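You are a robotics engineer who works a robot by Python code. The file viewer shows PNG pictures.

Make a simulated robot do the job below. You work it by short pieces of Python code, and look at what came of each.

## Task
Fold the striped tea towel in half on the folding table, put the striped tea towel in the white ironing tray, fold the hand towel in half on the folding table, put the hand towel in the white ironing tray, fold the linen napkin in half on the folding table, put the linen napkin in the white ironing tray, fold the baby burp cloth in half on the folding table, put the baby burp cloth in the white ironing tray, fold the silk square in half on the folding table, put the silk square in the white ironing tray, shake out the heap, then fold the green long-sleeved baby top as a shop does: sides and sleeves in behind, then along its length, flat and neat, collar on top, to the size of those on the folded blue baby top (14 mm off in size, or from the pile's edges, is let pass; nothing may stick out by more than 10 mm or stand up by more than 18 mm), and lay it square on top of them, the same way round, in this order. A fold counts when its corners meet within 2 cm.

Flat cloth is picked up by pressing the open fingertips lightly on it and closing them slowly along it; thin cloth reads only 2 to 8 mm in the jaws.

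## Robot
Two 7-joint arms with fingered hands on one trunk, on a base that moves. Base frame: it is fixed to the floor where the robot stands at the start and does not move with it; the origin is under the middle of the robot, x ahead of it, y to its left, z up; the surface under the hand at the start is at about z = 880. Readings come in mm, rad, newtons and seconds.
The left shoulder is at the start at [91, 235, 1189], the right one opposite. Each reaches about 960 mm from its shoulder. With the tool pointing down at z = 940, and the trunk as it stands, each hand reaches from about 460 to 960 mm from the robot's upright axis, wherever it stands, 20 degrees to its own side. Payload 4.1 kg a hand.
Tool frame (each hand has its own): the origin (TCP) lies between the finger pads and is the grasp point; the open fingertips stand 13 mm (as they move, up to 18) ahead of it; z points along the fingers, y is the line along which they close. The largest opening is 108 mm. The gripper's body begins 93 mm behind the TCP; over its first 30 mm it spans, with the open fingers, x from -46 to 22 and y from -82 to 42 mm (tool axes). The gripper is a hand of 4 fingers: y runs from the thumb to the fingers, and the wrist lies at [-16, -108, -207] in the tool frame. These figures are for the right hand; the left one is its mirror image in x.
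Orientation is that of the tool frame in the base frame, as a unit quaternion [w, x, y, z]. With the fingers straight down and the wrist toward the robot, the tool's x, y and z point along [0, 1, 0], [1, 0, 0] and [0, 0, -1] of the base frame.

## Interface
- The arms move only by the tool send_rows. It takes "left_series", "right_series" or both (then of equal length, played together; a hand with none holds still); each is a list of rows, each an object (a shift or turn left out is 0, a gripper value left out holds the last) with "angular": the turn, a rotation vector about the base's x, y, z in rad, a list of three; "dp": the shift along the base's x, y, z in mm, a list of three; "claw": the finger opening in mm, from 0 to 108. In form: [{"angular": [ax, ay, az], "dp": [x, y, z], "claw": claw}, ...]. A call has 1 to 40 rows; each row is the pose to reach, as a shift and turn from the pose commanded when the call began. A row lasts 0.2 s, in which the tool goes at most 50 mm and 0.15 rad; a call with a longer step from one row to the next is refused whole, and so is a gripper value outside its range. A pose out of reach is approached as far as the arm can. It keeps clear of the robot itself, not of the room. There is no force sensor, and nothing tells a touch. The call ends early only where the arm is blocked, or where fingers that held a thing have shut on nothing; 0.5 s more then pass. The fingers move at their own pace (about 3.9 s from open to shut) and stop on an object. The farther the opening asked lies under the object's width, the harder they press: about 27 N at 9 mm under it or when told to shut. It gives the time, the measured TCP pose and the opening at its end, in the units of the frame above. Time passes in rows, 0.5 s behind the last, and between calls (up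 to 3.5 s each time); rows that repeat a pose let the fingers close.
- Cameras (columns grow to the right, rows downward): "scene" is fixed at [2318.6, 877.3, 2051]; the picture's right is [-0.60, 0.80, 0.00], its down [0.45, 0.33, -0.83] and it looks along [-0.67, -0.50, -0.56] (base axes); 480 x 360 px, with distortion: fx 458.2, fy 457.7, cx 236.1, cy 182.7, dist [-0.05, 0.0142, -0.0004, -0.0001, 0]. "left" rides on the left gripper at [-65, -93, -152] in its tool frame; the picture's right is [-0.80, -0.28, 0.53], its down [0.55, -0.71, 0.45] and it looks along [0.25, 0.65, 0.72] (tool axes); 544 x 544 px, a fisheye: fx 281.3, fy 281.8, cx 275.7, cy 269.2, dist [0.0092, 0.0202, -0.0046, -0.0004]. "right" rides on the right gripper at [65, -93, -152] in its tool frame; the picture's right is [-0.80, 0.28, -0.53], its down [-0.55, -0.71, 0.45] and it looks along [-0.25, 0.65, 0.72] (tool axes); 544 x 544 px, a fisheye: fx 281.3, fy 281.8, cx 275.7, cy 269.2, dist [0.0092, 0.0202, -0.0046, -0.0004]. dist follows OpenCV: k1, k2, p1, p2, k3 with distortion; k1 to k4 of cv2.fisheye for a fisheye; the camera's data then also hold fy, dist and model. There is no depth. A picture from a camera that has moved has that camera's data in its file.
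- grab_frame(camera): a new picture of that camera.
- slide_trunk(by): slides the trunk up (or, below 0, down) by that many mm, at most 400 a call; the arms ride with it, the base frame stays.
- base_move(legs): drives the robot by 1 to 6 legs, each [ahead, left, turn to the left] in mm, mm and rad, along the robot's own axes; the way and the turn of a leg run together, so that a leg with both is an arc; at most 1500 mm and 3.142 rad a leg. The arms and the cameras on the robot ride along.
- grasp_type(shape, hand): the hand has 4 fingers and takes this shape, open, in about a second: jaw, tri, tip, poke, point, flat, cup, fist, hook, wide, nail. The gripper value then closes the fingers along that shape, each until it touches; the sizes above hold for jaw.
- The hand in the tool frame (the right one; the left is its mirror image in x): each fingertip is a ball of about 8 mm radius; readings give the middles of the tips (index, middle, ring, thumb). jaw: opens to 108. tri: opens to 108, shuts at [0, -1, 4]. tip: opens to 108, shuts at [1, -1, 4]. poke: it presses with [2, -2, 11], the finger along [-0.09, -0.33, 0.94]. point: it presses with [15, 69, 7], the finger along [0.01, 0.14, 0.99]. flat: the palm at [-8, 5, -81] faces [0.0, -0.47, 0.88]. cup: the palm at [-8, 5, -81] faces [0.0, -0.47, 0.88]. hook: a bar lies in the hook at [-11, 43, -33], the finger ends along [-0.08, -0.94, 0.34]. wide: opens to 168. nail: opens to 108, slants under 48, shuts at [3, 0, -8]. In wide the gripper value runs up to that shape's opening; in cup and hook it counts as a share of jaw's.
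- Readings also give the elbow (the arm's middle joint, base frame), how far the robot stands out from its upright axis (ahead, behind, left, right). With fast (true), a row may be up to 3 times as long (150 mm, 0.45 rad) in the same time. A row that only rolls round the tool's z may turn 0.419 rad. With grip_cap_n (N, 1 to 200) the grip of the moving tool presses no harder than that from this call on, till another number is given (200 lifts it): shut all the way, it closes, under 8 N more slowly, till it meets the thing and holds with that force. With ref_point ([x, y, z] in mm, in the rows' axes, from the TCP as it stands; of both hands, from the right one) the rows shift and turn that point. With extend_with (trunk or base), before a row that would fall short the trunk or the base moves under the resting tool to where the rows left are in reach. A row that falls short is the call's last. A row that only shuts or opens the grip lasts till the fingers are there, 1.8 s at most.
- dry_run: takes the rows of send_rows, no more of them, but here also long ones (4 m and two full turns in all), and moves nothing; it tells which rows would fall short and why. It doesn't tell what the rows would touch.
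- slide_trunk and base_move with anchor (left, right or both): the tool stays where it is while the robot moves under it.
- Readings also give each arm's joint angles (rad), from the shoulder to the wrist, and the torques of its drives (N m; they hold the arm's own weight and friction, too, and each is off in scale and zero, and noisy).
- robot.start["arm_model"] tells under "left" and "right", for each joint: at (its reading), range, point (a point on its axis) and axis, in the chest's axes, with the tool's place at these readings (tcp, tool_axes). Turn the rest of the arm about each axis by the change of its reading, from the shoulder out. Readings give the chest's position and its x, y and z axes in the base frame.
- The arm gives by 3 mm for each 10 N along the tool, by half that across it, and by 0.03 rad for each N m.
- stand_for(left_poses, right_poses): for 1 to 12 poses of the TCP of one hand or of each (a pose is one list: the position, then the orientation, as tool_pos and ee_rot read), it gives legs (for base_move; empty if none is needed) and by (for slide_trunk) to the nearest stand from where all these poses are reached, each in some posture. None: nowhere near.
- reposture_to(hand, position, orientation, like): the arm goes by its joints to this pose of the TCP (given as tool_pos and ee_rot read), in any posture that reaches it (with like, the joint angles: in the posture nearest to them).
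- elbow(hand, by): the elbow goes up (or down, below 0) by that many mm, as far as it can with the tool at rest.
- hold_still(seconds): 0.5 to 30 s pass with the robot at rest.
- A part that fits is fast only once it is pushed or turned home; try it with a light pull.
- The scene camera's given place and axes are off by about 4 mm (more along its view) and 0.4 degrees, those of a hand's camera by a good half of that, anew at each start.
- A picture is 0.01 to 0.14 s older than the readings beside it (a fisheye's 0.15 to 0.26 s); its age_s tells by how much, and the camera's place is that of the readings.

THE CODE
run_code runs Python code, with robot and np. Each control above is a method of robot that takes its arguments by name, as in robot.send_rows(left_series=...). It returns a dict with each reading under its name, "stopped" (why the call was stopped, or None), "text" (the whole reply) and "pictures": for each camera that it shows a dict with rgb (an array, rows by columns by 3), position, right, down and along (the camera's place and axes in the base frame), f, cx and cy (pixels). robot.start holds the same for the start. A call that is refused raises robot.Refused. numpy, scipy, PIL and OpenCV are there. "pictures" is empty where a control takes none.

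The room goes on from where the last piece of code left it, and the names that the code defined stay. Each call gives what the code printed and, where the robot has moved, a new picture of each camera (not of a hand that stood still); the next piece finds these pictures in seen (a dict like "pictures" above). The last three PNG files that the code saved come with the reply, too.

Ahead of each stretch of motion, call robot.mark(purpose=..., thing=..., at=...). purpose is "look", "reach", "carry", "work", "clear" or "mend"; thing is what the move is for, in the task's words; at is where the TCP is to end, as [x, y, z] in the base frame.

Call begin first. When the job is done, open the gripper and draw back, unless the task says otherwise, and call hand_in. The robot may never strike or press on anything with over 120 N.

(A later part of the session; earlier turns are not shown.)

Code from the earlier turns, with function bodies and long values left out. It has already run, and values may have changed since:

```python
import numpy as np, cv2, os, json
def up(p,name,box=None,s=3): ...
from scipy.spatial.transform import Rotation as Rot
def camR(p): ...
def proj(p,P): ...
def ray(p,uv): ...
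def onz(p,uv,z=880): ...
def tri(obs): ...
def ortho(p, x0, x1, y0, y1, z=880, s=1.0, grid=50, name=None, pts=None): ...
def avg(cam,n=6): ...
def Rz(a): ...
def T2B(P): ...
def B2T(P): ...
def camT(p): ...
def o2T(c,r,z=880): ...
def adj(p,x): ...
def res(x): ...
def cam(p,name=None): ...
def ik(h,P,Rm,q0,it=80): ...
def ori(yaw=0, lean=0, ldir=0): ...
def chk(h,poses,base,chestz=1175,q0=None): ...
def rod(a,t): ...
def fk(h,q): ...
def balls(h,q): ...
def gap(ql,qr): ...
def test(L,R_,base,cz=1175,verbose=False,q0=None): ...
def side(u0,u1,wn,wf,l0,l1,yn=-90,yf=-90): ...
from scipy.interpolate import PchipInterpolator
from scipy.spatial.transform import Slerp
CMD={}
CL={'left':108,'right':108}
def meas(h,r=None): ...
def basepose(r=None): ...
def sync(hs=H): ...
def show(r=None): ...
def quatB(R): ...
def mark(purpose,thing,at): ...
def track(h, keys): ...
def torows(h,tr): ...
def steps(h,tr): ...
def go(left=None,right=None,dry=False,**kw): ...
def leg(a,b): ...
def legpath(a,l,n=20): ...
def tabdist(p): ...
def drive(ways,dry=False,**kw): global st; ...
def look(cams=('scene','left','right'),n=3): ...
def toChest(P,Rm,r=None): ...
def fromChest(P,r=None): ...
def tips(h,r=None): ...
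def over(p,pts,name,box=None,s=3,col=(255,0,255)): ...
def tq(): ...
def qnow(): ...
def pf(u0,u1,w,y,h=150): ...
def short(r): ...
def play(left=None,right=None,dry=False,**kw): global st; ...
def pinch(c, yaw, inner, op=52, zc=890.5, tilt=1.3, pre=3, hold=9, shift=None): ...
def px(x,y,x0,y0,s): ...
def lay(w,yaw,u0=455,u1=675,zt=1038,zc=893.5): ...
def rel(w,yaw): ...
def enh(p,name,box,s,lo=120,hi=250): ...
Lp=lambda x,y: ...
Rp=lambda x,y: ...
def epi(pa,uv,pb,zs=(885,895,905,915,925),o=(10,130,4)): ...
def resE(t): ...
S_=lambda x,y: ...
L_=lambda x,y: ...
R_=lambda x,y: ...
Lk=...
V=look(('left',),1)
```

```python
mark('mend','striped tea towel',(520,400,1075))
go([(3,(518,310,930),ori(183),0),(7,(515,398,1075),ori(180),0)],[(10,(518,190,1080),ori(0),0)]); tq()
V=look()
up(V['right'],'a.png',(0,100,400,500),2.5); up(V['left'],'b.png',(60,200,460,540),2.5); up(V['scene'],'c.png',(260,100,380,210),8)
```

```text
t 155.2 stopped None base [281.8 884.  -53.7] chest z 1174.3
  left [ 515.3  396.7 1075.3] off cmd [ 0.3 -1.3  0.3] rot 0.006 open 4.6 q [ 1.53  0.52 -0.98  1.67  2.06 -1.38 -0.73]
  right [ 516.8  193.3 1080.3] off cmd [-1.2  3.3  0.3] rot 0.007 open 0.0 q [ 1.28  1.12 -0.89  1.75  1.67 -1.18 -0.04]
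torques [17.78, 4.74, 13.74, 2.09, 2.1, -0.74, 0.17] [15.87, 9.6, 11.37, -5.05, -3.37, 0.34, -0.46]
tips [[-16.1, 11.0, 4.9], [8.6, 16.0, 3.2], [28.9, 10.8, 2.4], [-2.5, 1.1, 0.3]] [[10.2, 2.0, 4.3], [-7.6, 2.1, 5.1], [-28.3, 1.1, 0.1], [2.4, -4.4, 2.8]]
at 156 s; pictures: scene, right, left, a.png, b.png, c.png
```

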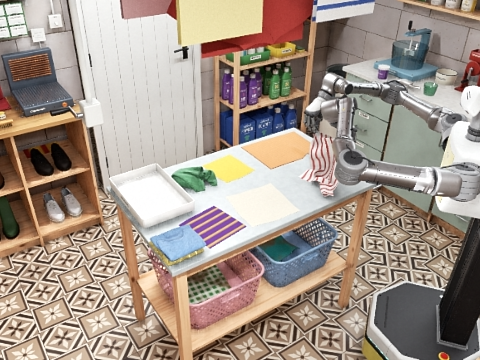

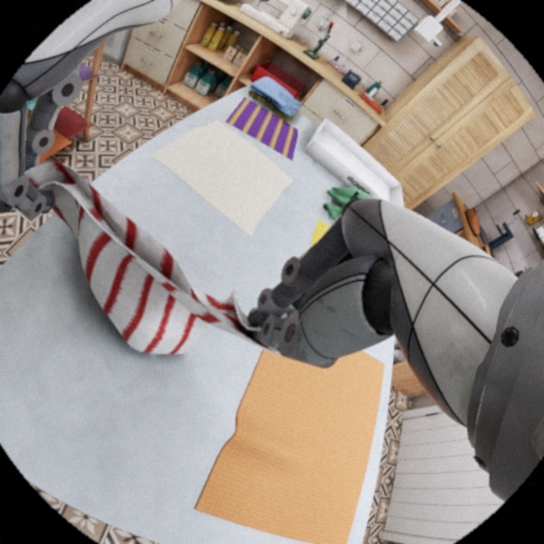

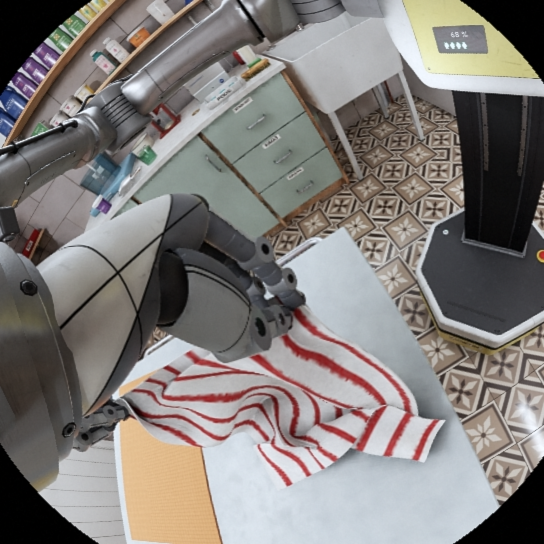

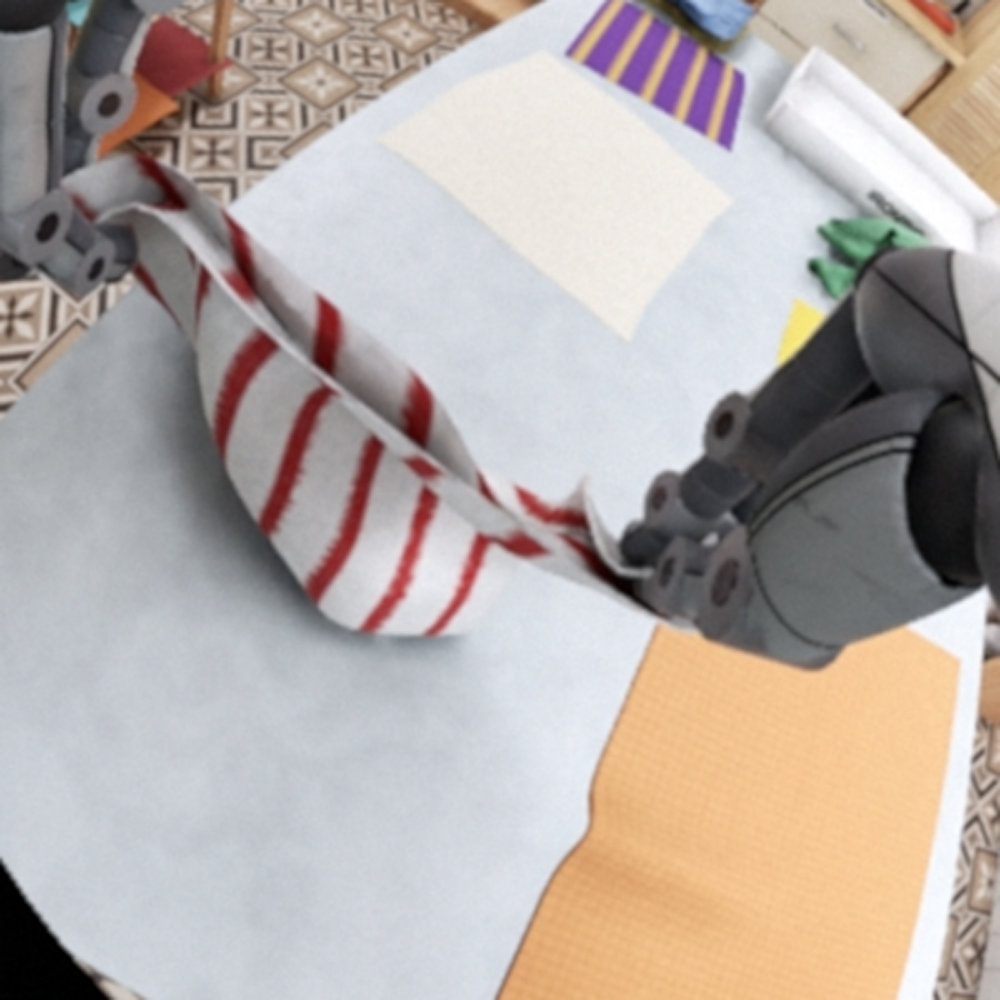

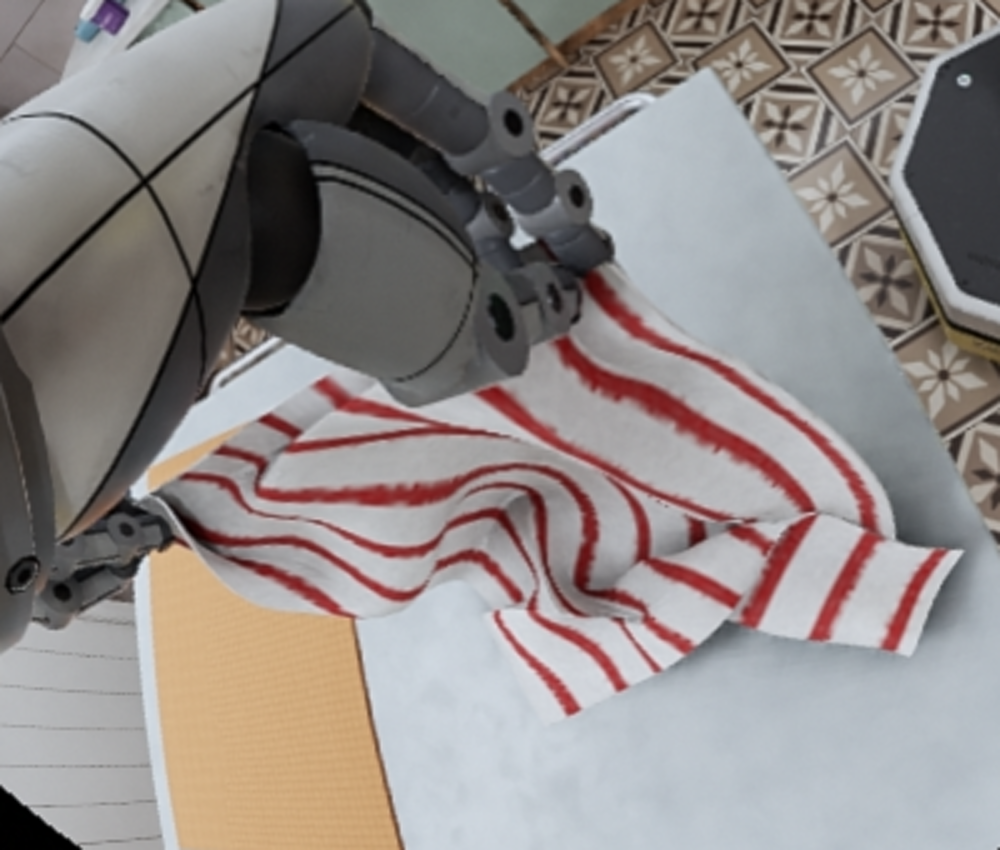

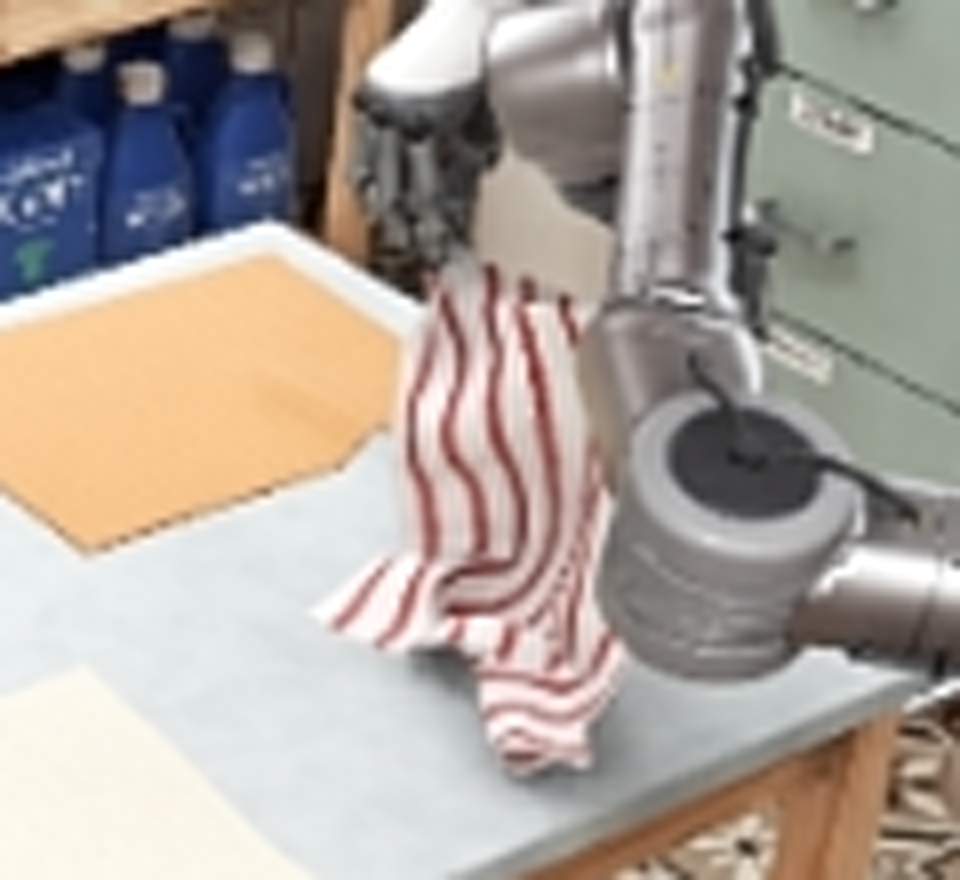

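```python
mark('mend','striped tea towel',(690,396,1310))
Lk=[(9,(680,396,1310),ori(180),0),(2,None,None,0)]; Rk=[(9,(680,200,1310),ori(0),0),(2,None,None,0)]
r=go(Lk,Rk,dry=True)
if 'every row' in r['text']:
    go(Lk,Rk); V=look()
    up(V['right'],'a.png',(0,100,400,500),2.5); up(V['left'],'b.png',(60,200,460,540),2.5); up(V['scene'],'c.png',(240,70,380,210),7)
```

```text
steps {'left': (np.float64(55.7), np.float64(0.0)), 'right': (np.float64(54.6), np.float64(0.0))} rows 11
every row is in reach
left fingertips at the last pose, as now bent (base frame): [[765.0, 178.0, 1304.0], [753.0, 156.0, 1306.0], [751.0, 136.0, 1307.0], [770.0, 163.0, 1309.0]]
right fingertips at the last pose, as now bent (base frame): [[713.0, -17.0, 1306.0], [706.0, -34.0, 1305.0], [700.0, -53.0, 1310.0], [705.0, -23.0, 1307.0]]
Traceback (most recent call last):
  File "code69", line 6, in <module>
    go(Lk,Rk); V=look()
    ~~^^^^^^^
  File "code8", line 52, in go
    return play(track('left',left) if left else None,track('right',right) if right else None,dry,**kw)
  File "code28", line 14, in play
    r=robot.send_rows(**{h+'_series':torows(h,tr[h][i:i+40]) for h in tr},**kw); st=r
Refused: row 1 steps farther than a row can; nothing moved
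at 156 s; pictures: scene
```

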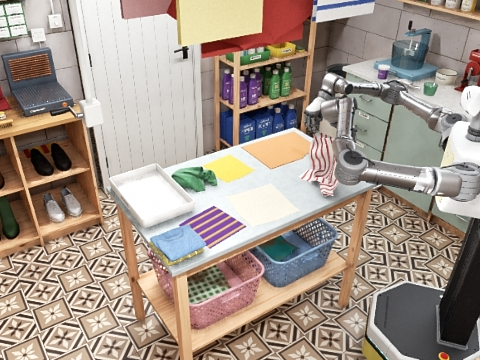

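```python
from scipy.interpolate import CubicHermiteSpline
def track(h,keys,k=1.0):
    t=[0];P=[CMD[h][0]];Rs=[CMD[h][1]];C=[CL[h]]
    for n,p,R,c in keys:
        t.append(t[-1]+n); P.append(P[-1] if p is None else np.array(p,float)); Rs.append(Rs[-1] if R is None else R); C.append(C[-1] if c is None else c)
    t=np.array(t,float); P=np.array(P); N=int(np.ceil(t[-1]*k-1e-9)); tt=np.linspace(0,t[-1],N+1)[1:]
    d=PchipInterpolator(t,P).derivative()(t) if len(t)>2 else np.zeros_like(P)
    d[0]=0.5*(P[1]-P[0])/(t[1]-t[0]); d[-1]=0.4*(P[-1]-P[-2])/(t[-1]-t[-2])
    pos=CubicHermiteSpline(t,P,d)(tt); rot=Slerp(t,Rot.from_matrix(Rs))(np.minimum(tt,t[-1])).as_matrix()
    return [(pos[i],rot[i],float(np.interp(tt[i],t,C))) for i in range(N)]
def go(left=None,right=None,dry=False,check=False,**kw):
    f=3 if kw.get('fast') else 1; k=1.0
    while True:
        tr={h:track(h,v,k) for h,v in(('left',left),('right',right)) if v}
        if all(steps(h,tr[h])[0]<49*f and steps(h,tr[h])[1]<0.147*f for h in tr): break
        k*=1.07
    if check:
        n=max(len(v) for v in tr.values()); t2={h:list(v)+[v[-1]]*(n-len(v)) for h,v in tr.items()}
        idx=list(range(n-1,-1,-int(np.ceil(n/40))))[::-1]
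        r=robot.dry_run(**{h+'_series':torows(h,[t2[h][i] for i in idx]) for h in t2})
        if 'every row' not in r['text']: print('NOT SENT:',r['text'][:900]); return None
    return play(tr.get('left'),tr.get('right'),dry,**kw)
go(Lk,Rk); V=look()
up(V['right'],'a.png',(0,100,400,500),2.5); up(V['left'],'b.png',(60,200,460,540),2.5); up(V['scene'],'c.png',(240,70,380,210),7)
```

```text
t 158.5 stopped None base [281.8 884.  -53.7] chest z 1175.6
  left [ 681.1  395.8 1310.5] off cmd [ 1.1 -0.2  0.5] rot 0.004 open 4.3 q [ 1.87  0.57 -0.78  0.92  2.23 -1.98 -1.01]
  right [ 681.2  200.3 1311.2] off cmd [1.2 0.3 1.2] rot 0.004 open 0.0 q [ 1.88  0.59 -0.9   0.78  1.7  -1.52 -0.24]
at 161 s; pictures: scene, right, left, a.png, b.png, c.png
```

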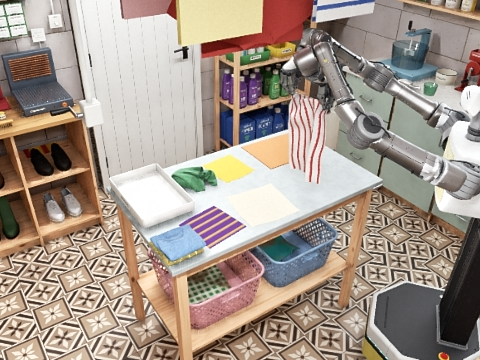

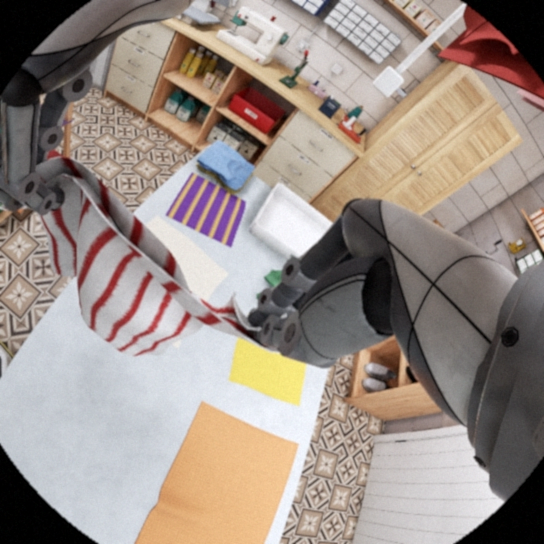

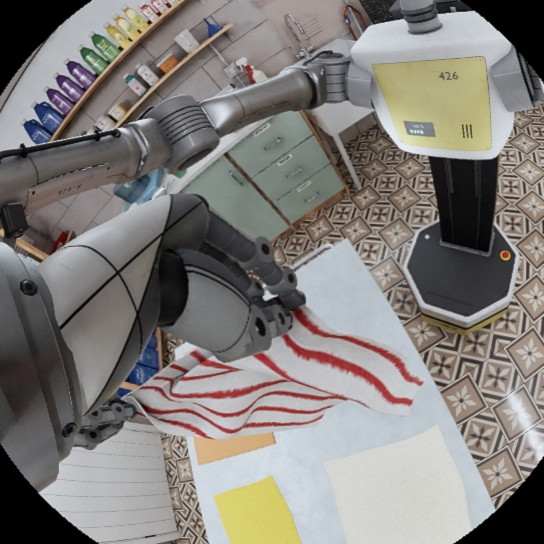

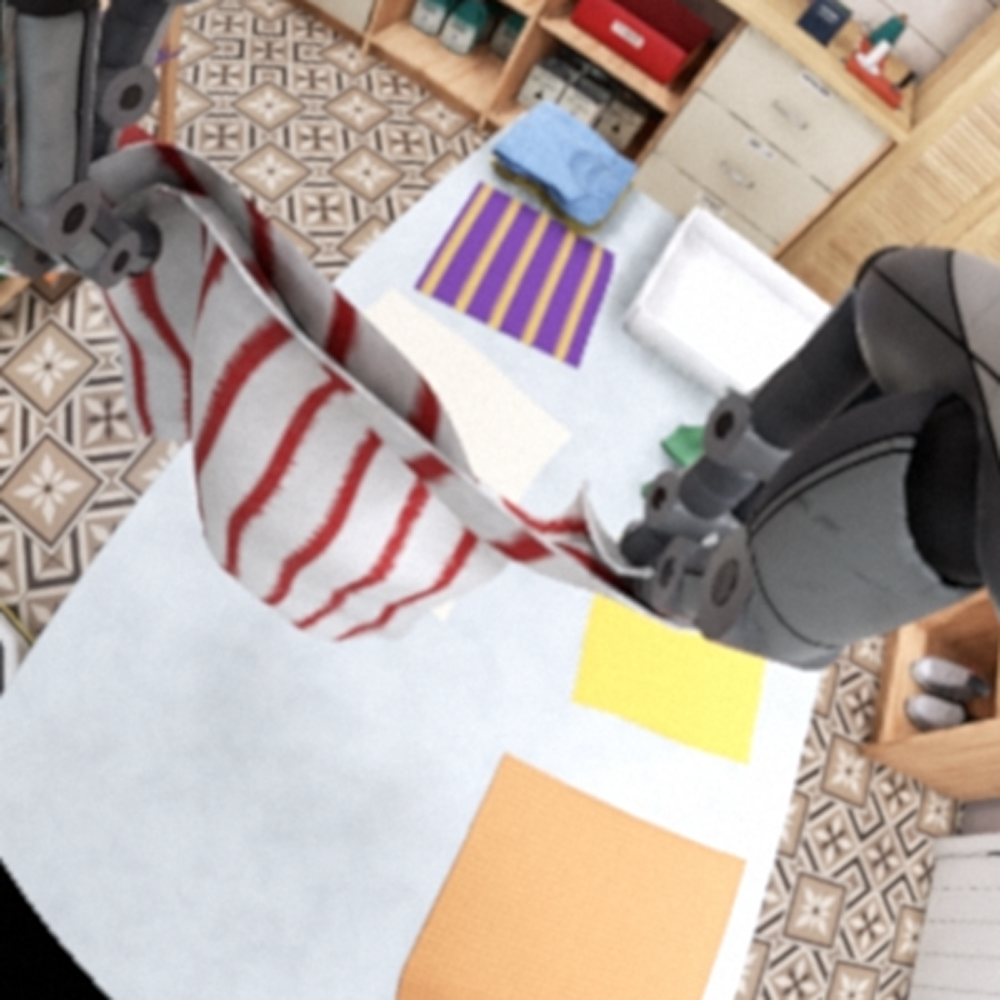

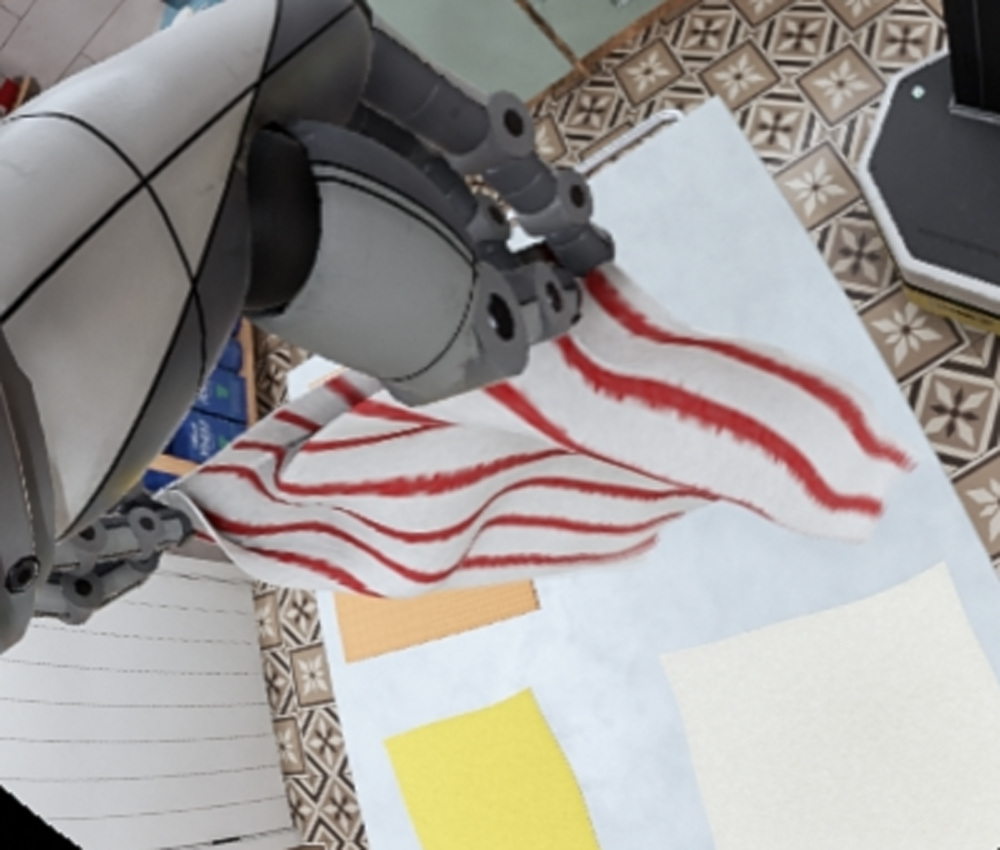

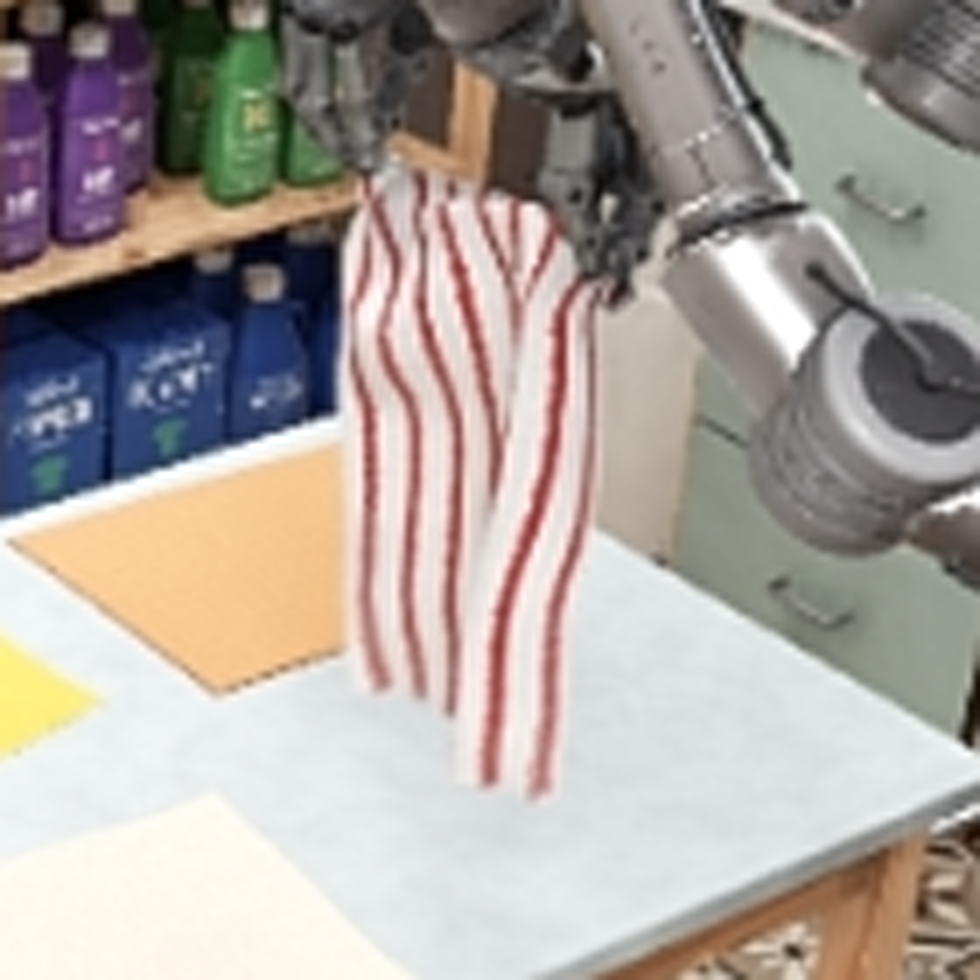

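```python
P=look()
up(P['scene'],'s.png',None,2.5); up(P['left'],'l.png',None,1.6); up(P['right'],'r.png',None,1.6)
show(); tq()
```

```text
t 158.5 stopped None base [281.8 884.  -53.7] chest z 1175.6
  left [ 681.1  395.8 1310.5] off cmd [ 1.1 -0.2  0.5] rot 0.004 open 4.3 q [ 1.87  0.57 -0.78  0.92  2.23 -1.98 -1.01]
  right [ 681.2  200.3 1311.2] off cmd [1.2 0.3 1.2] rot 0.004 open 0.0 q [ 1.88  0.59 -0.9   0.78  1.7  -1.52 -0.24]
torques [19.65, 6.39, 9.24, 0.32, 0.57, -0.31, 0.06] [18.43, 7.67, 5.62, 0.24, -1.61, 0.66, -0.15]
tips [[-16.1, 11.0, 4.9], [9.4, 14.8, 3.1], [28.6, 10.1, 2.1], [-2.7, 1.7, 0.2]] [[10.2, 2.0, 4.3], [-7.6, 2.1, 5.1], [-28.3, 1.1, 0.1], [2.4, -4.4, 2.8]]
at 161 s; pictures: s.png, l.png, r.png
```

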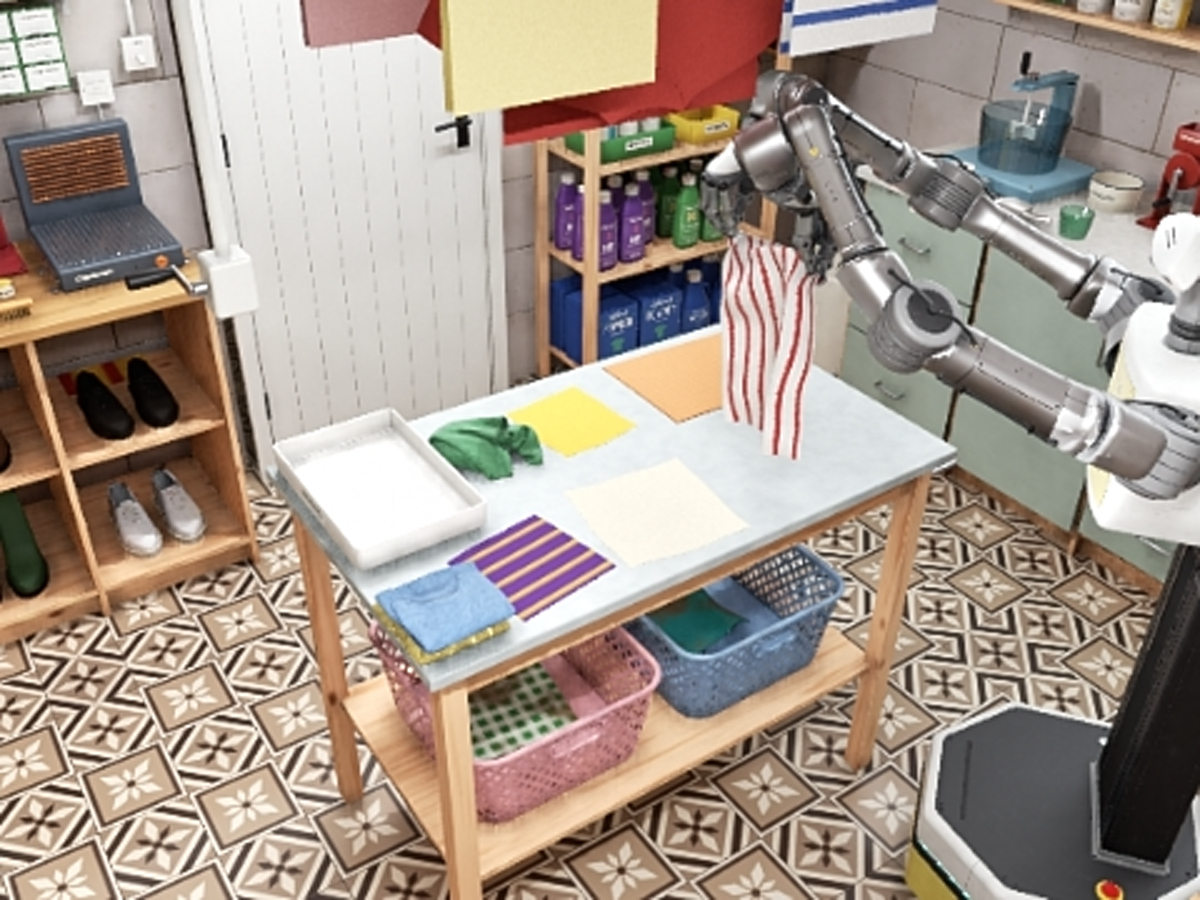

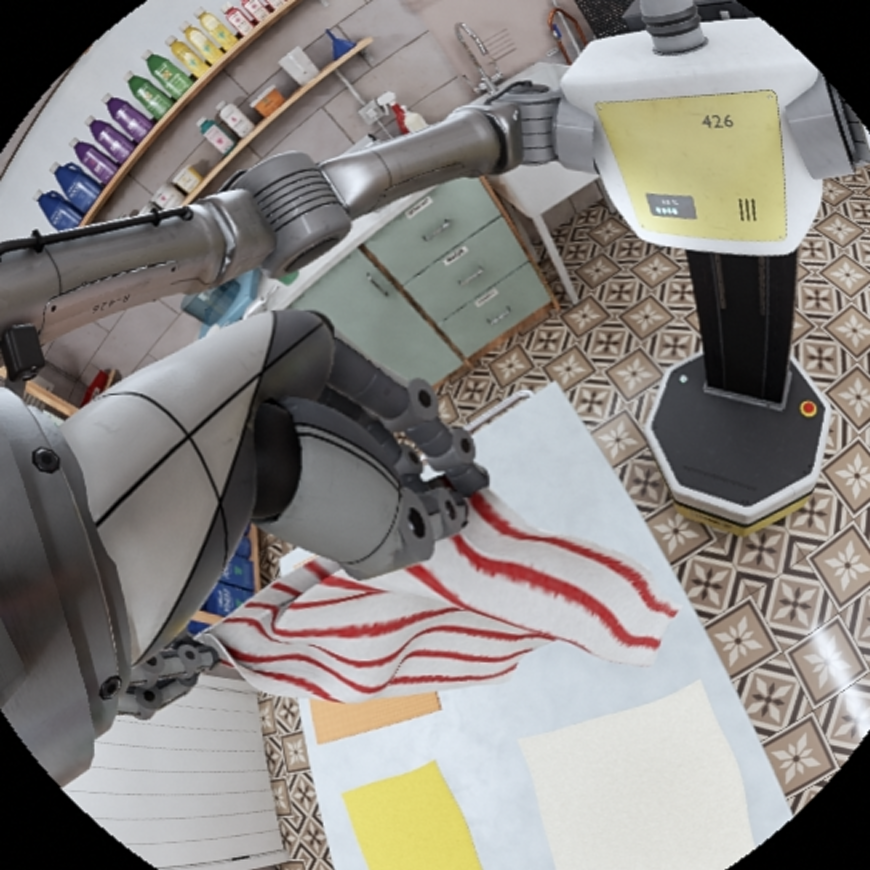

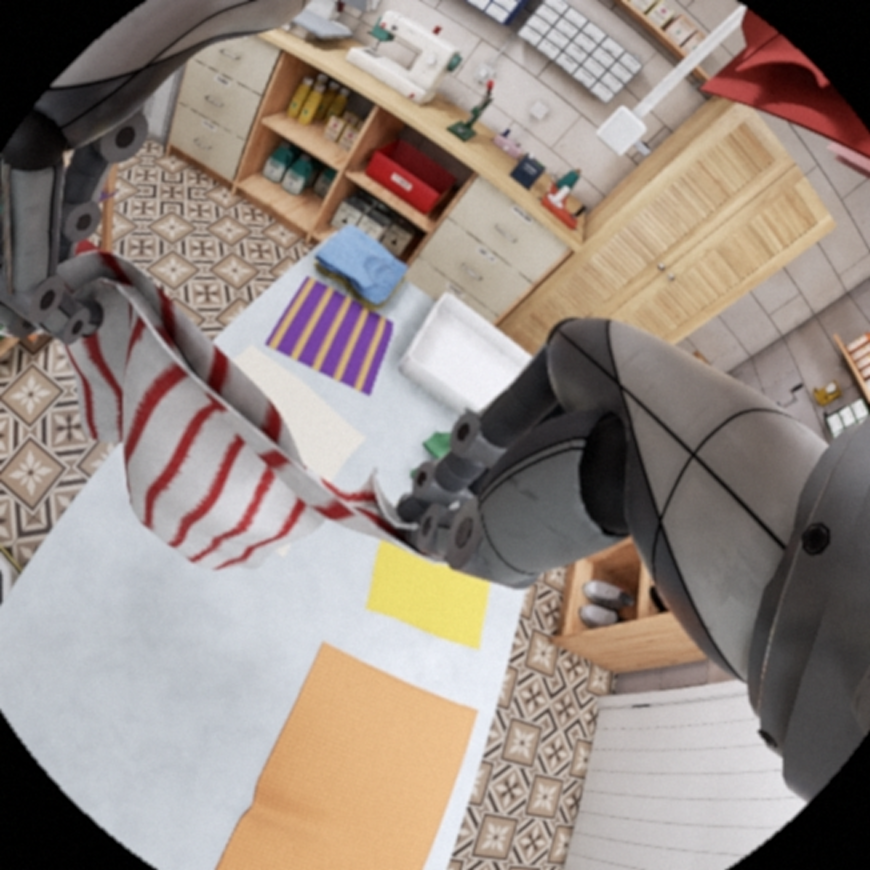

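```python
TT='striped tea towel'
def both(keys,wl,wr,yl=180,yr=0,ldir=180):
    # keys: (n,u,z,lean,claw)
    L=[(n,(u,wl,z),ori(yl,le,ldir),c) for n,u,z,le,c in keys]
    R=[(n,(u,wr,z),ori(yr,le,ldir),c) for n,u,z,le,c in keys]
    return L,R
keys=[(4,742,1300,0,0),(3,700,1250,0,0),(9,400,945,15,0),(3,352,905,25,0),(2,345,901,25,0)]
L,R=both(keys,374,178)
mark('mend',TT,(345,178,901))
go(L,R,dry=True)
```

```text
steps {'left': (np.float64(48.2), np.float64(0.049)), 'right': (np.float64(48.2), np.float64(0.049))} rows 25
left hand would fall short: row 3, 4, 5, 6 (row 3: joint 6 at its end (1 is at the shoulder); short by 10.0 mm and 0.0 rad; another posture of the arm reaches the last pose; with extend_with the robot looks for a place from which the rows are in reach)
right hand would fall short: row 2, 3, 4, 5, 6, 7 (row 2: the arm is stretched; short by 11.0 mm and 0.0 rad; another posture of the arm reaches the last pose; with extend_with the robot looks for a place from which the rows are in reach)
left fingertips at the last pose, as now bent (base frame): [[443.0, 263.0, 891.0], [431.0, 239.0, 891.0], [429.0, 220.0, 894.0], [445.0, 248.0, 900.0]]
right fingertips at the last pose, as now bent (base frame): [[390.0, 68.0, 898.0], [383.0, 51.0, 897.0], [375.0, 33.0, 901.0], [381.0, 62.0, 897.0]]
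at 161 s; pictures: scene
```

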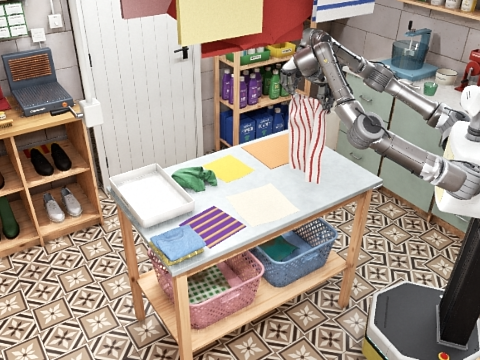

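```python
for le in (12,20):
    keys=[(4,735,1295,le,0),(3,695,1248,le,0),(9,400,945,20,0),(3,352,905,25,0),(2,345,901,25,0)]
    L,R=both(keys,380,184)
    go(L,R,dry=True)
```

```text
steps {'left': (np.float64(47.8), np.float64(0.044)), 'right': (np.float64(47.8), np.float64(0.044))} rows 25
every row is in reach
left fingertips at the last pose, as now bent (base frame): [[445.0, 268.0, 891.0], [433.0, 245.0, 891.0], [431.0, 226.0, 894.0], [447.0, 254.0, 900.0]]
right fingertips at the last pose, as now bent (base frame): [[391.0, 74.0, 898.0], [385.0, 57.0, 897.0], [377.0, 38.0, 901.0], [383.0, 68.0, 897.0]]
steps {'left': (np.float64(47.8), np.float64(0.073)), 'right': (np.float64(47.8), np.float64(0.073))} rows 25
every row is in reach
left fingertips at the last pose, as now bent (base frame): [[445.0, 268.0, 891.0], [433.0, 245.0, 891.0], [431.0, 226.0, 894.0], [447.0, 254.0, 900.0]]
right fingertips at the last pose, as now bent (base frame): [[391.0, 74.0, 898.0], [385.0, 57.0, 897.0], [377.0, 38.0, 901.0], [383.0, 68.0, 897.0]]
at 161 s; pictures: scene
```

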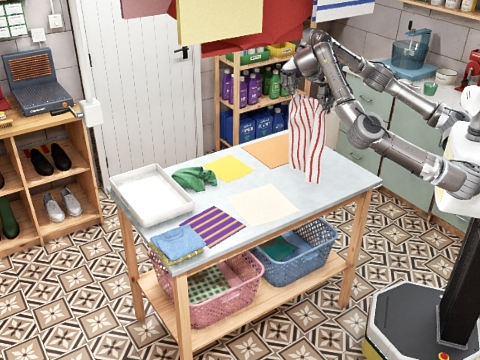

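```python
keys=[(4,735,1295,12,0),(3,695,1248,12,0),(9,400,945,20,0),(2,370,918,23,0)]
L,R=both(keys,380,184)
go(L,R)
P=look()
ortho(P['scene'],250,850,50,520,882,1.6,name='o.png'); up(P['left'],'l.png',None,1.6); up(P['right'],'r.png',None,1.6)
```

```text
t 166.0 stopped None base [281.8 883.9 -53.7] chest z 1175.6
  left [369.9 379.8 918.5] off cmd [-0.1 -0.2  0.5] rot 0.005 open 2.4 q [ 1.8   0.12 -1.53  1.6   1.84 -1.05 -0.45]
  right [368.8 183.6 918.4] off cmd [-1.2 -0.4  0.4] rot 0.003 open 0.0 q [ 0.5   1.4  -0.58  1.92  2.01 -0.58 -0.7 ]
at 166 s; pictures: scene, right, left, o.png, l.png, r.png
```

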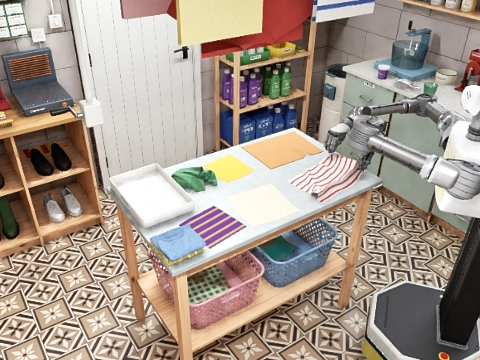

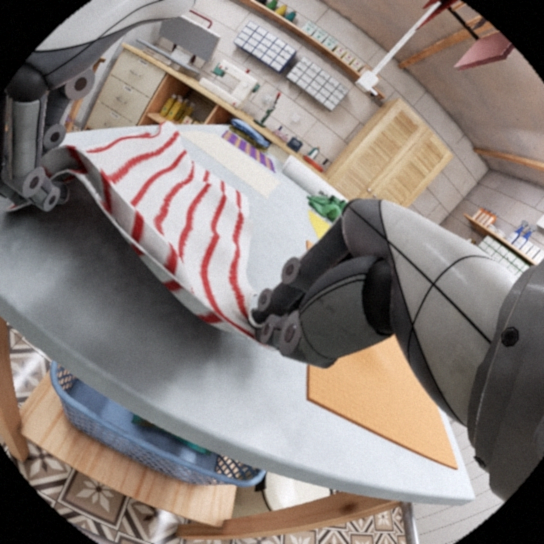

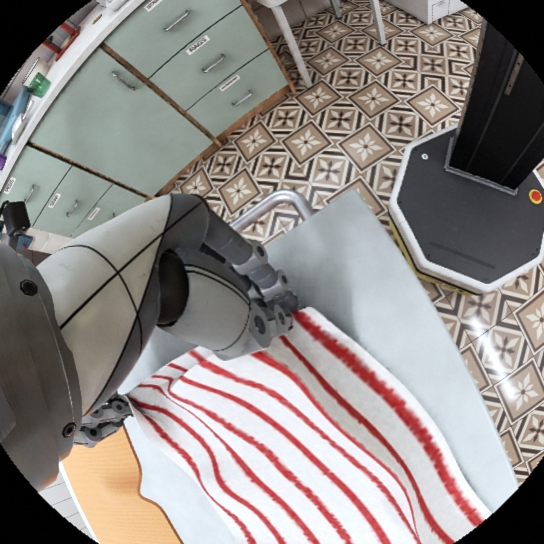

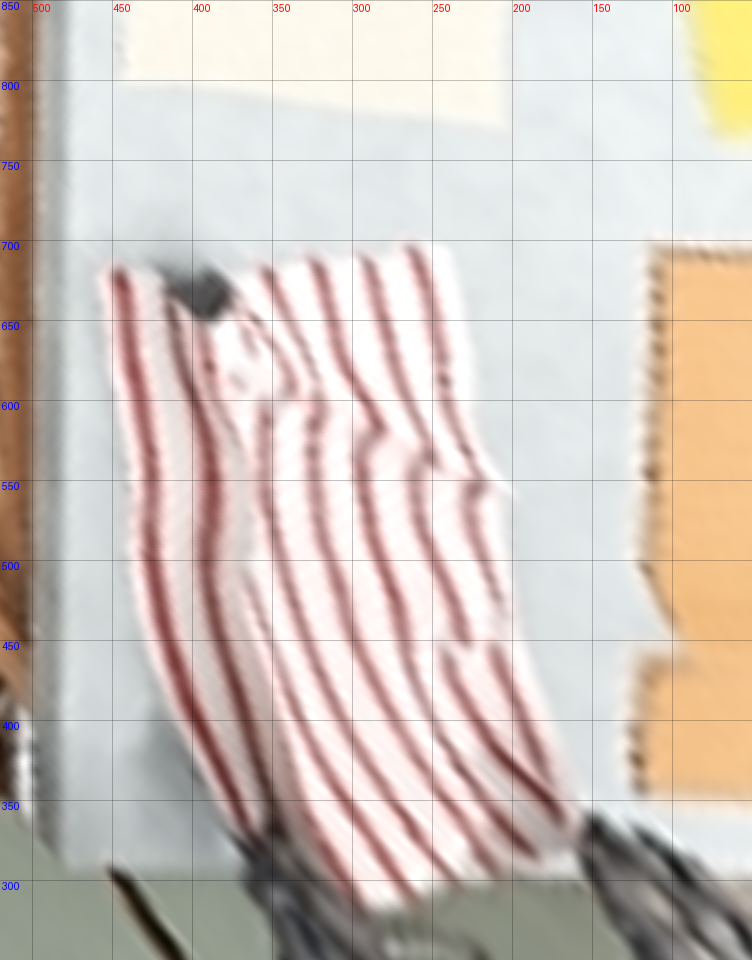

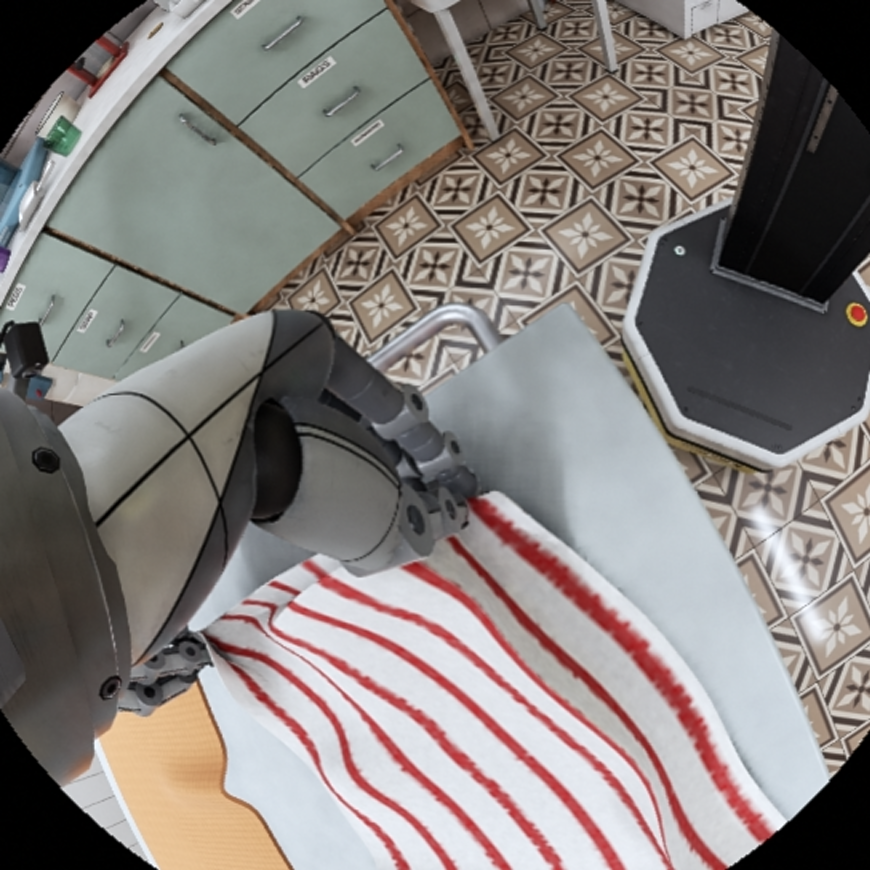

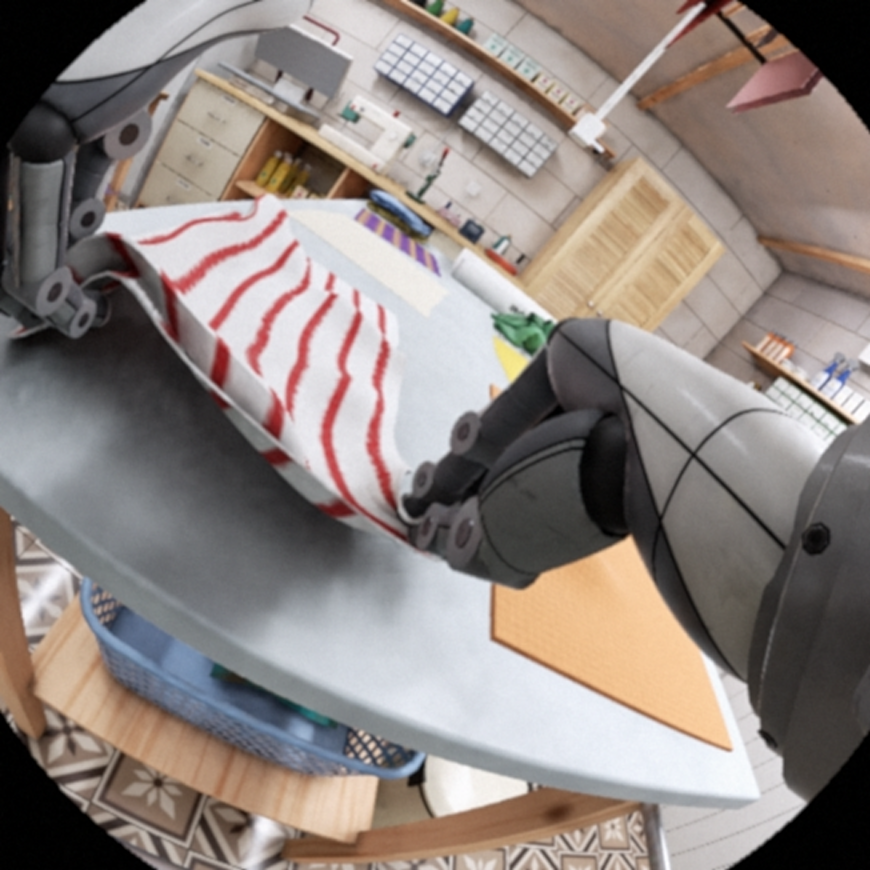

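```python
enh(P['right'],'r.png',(0,100,290,380),4,20,240); enh(P['left'],'l.png',(90,280,380,544),4,20,250); enh(P['scene'],'s.png',(280,120,390,210),9,20,255)
print(tips('left').round(),tips('right').round(),P['right']['position'],P['left']['position'])
```

```text
[[360. 391. 907.]
 [360. 369. 912.]
 [362. 352. 915.]
 [368. 382. 918.]] [[372. 194. 915.]
 [371. 176. 914.]
 [370. 155. 919.]
 [365. 186. 914.]] [ 223.86075908  248.0503992  1021.9       ] [ 396.20357621  444.27578844 1094.3       ]
at 166 s; pictures: r.png, l.png, s.png
```

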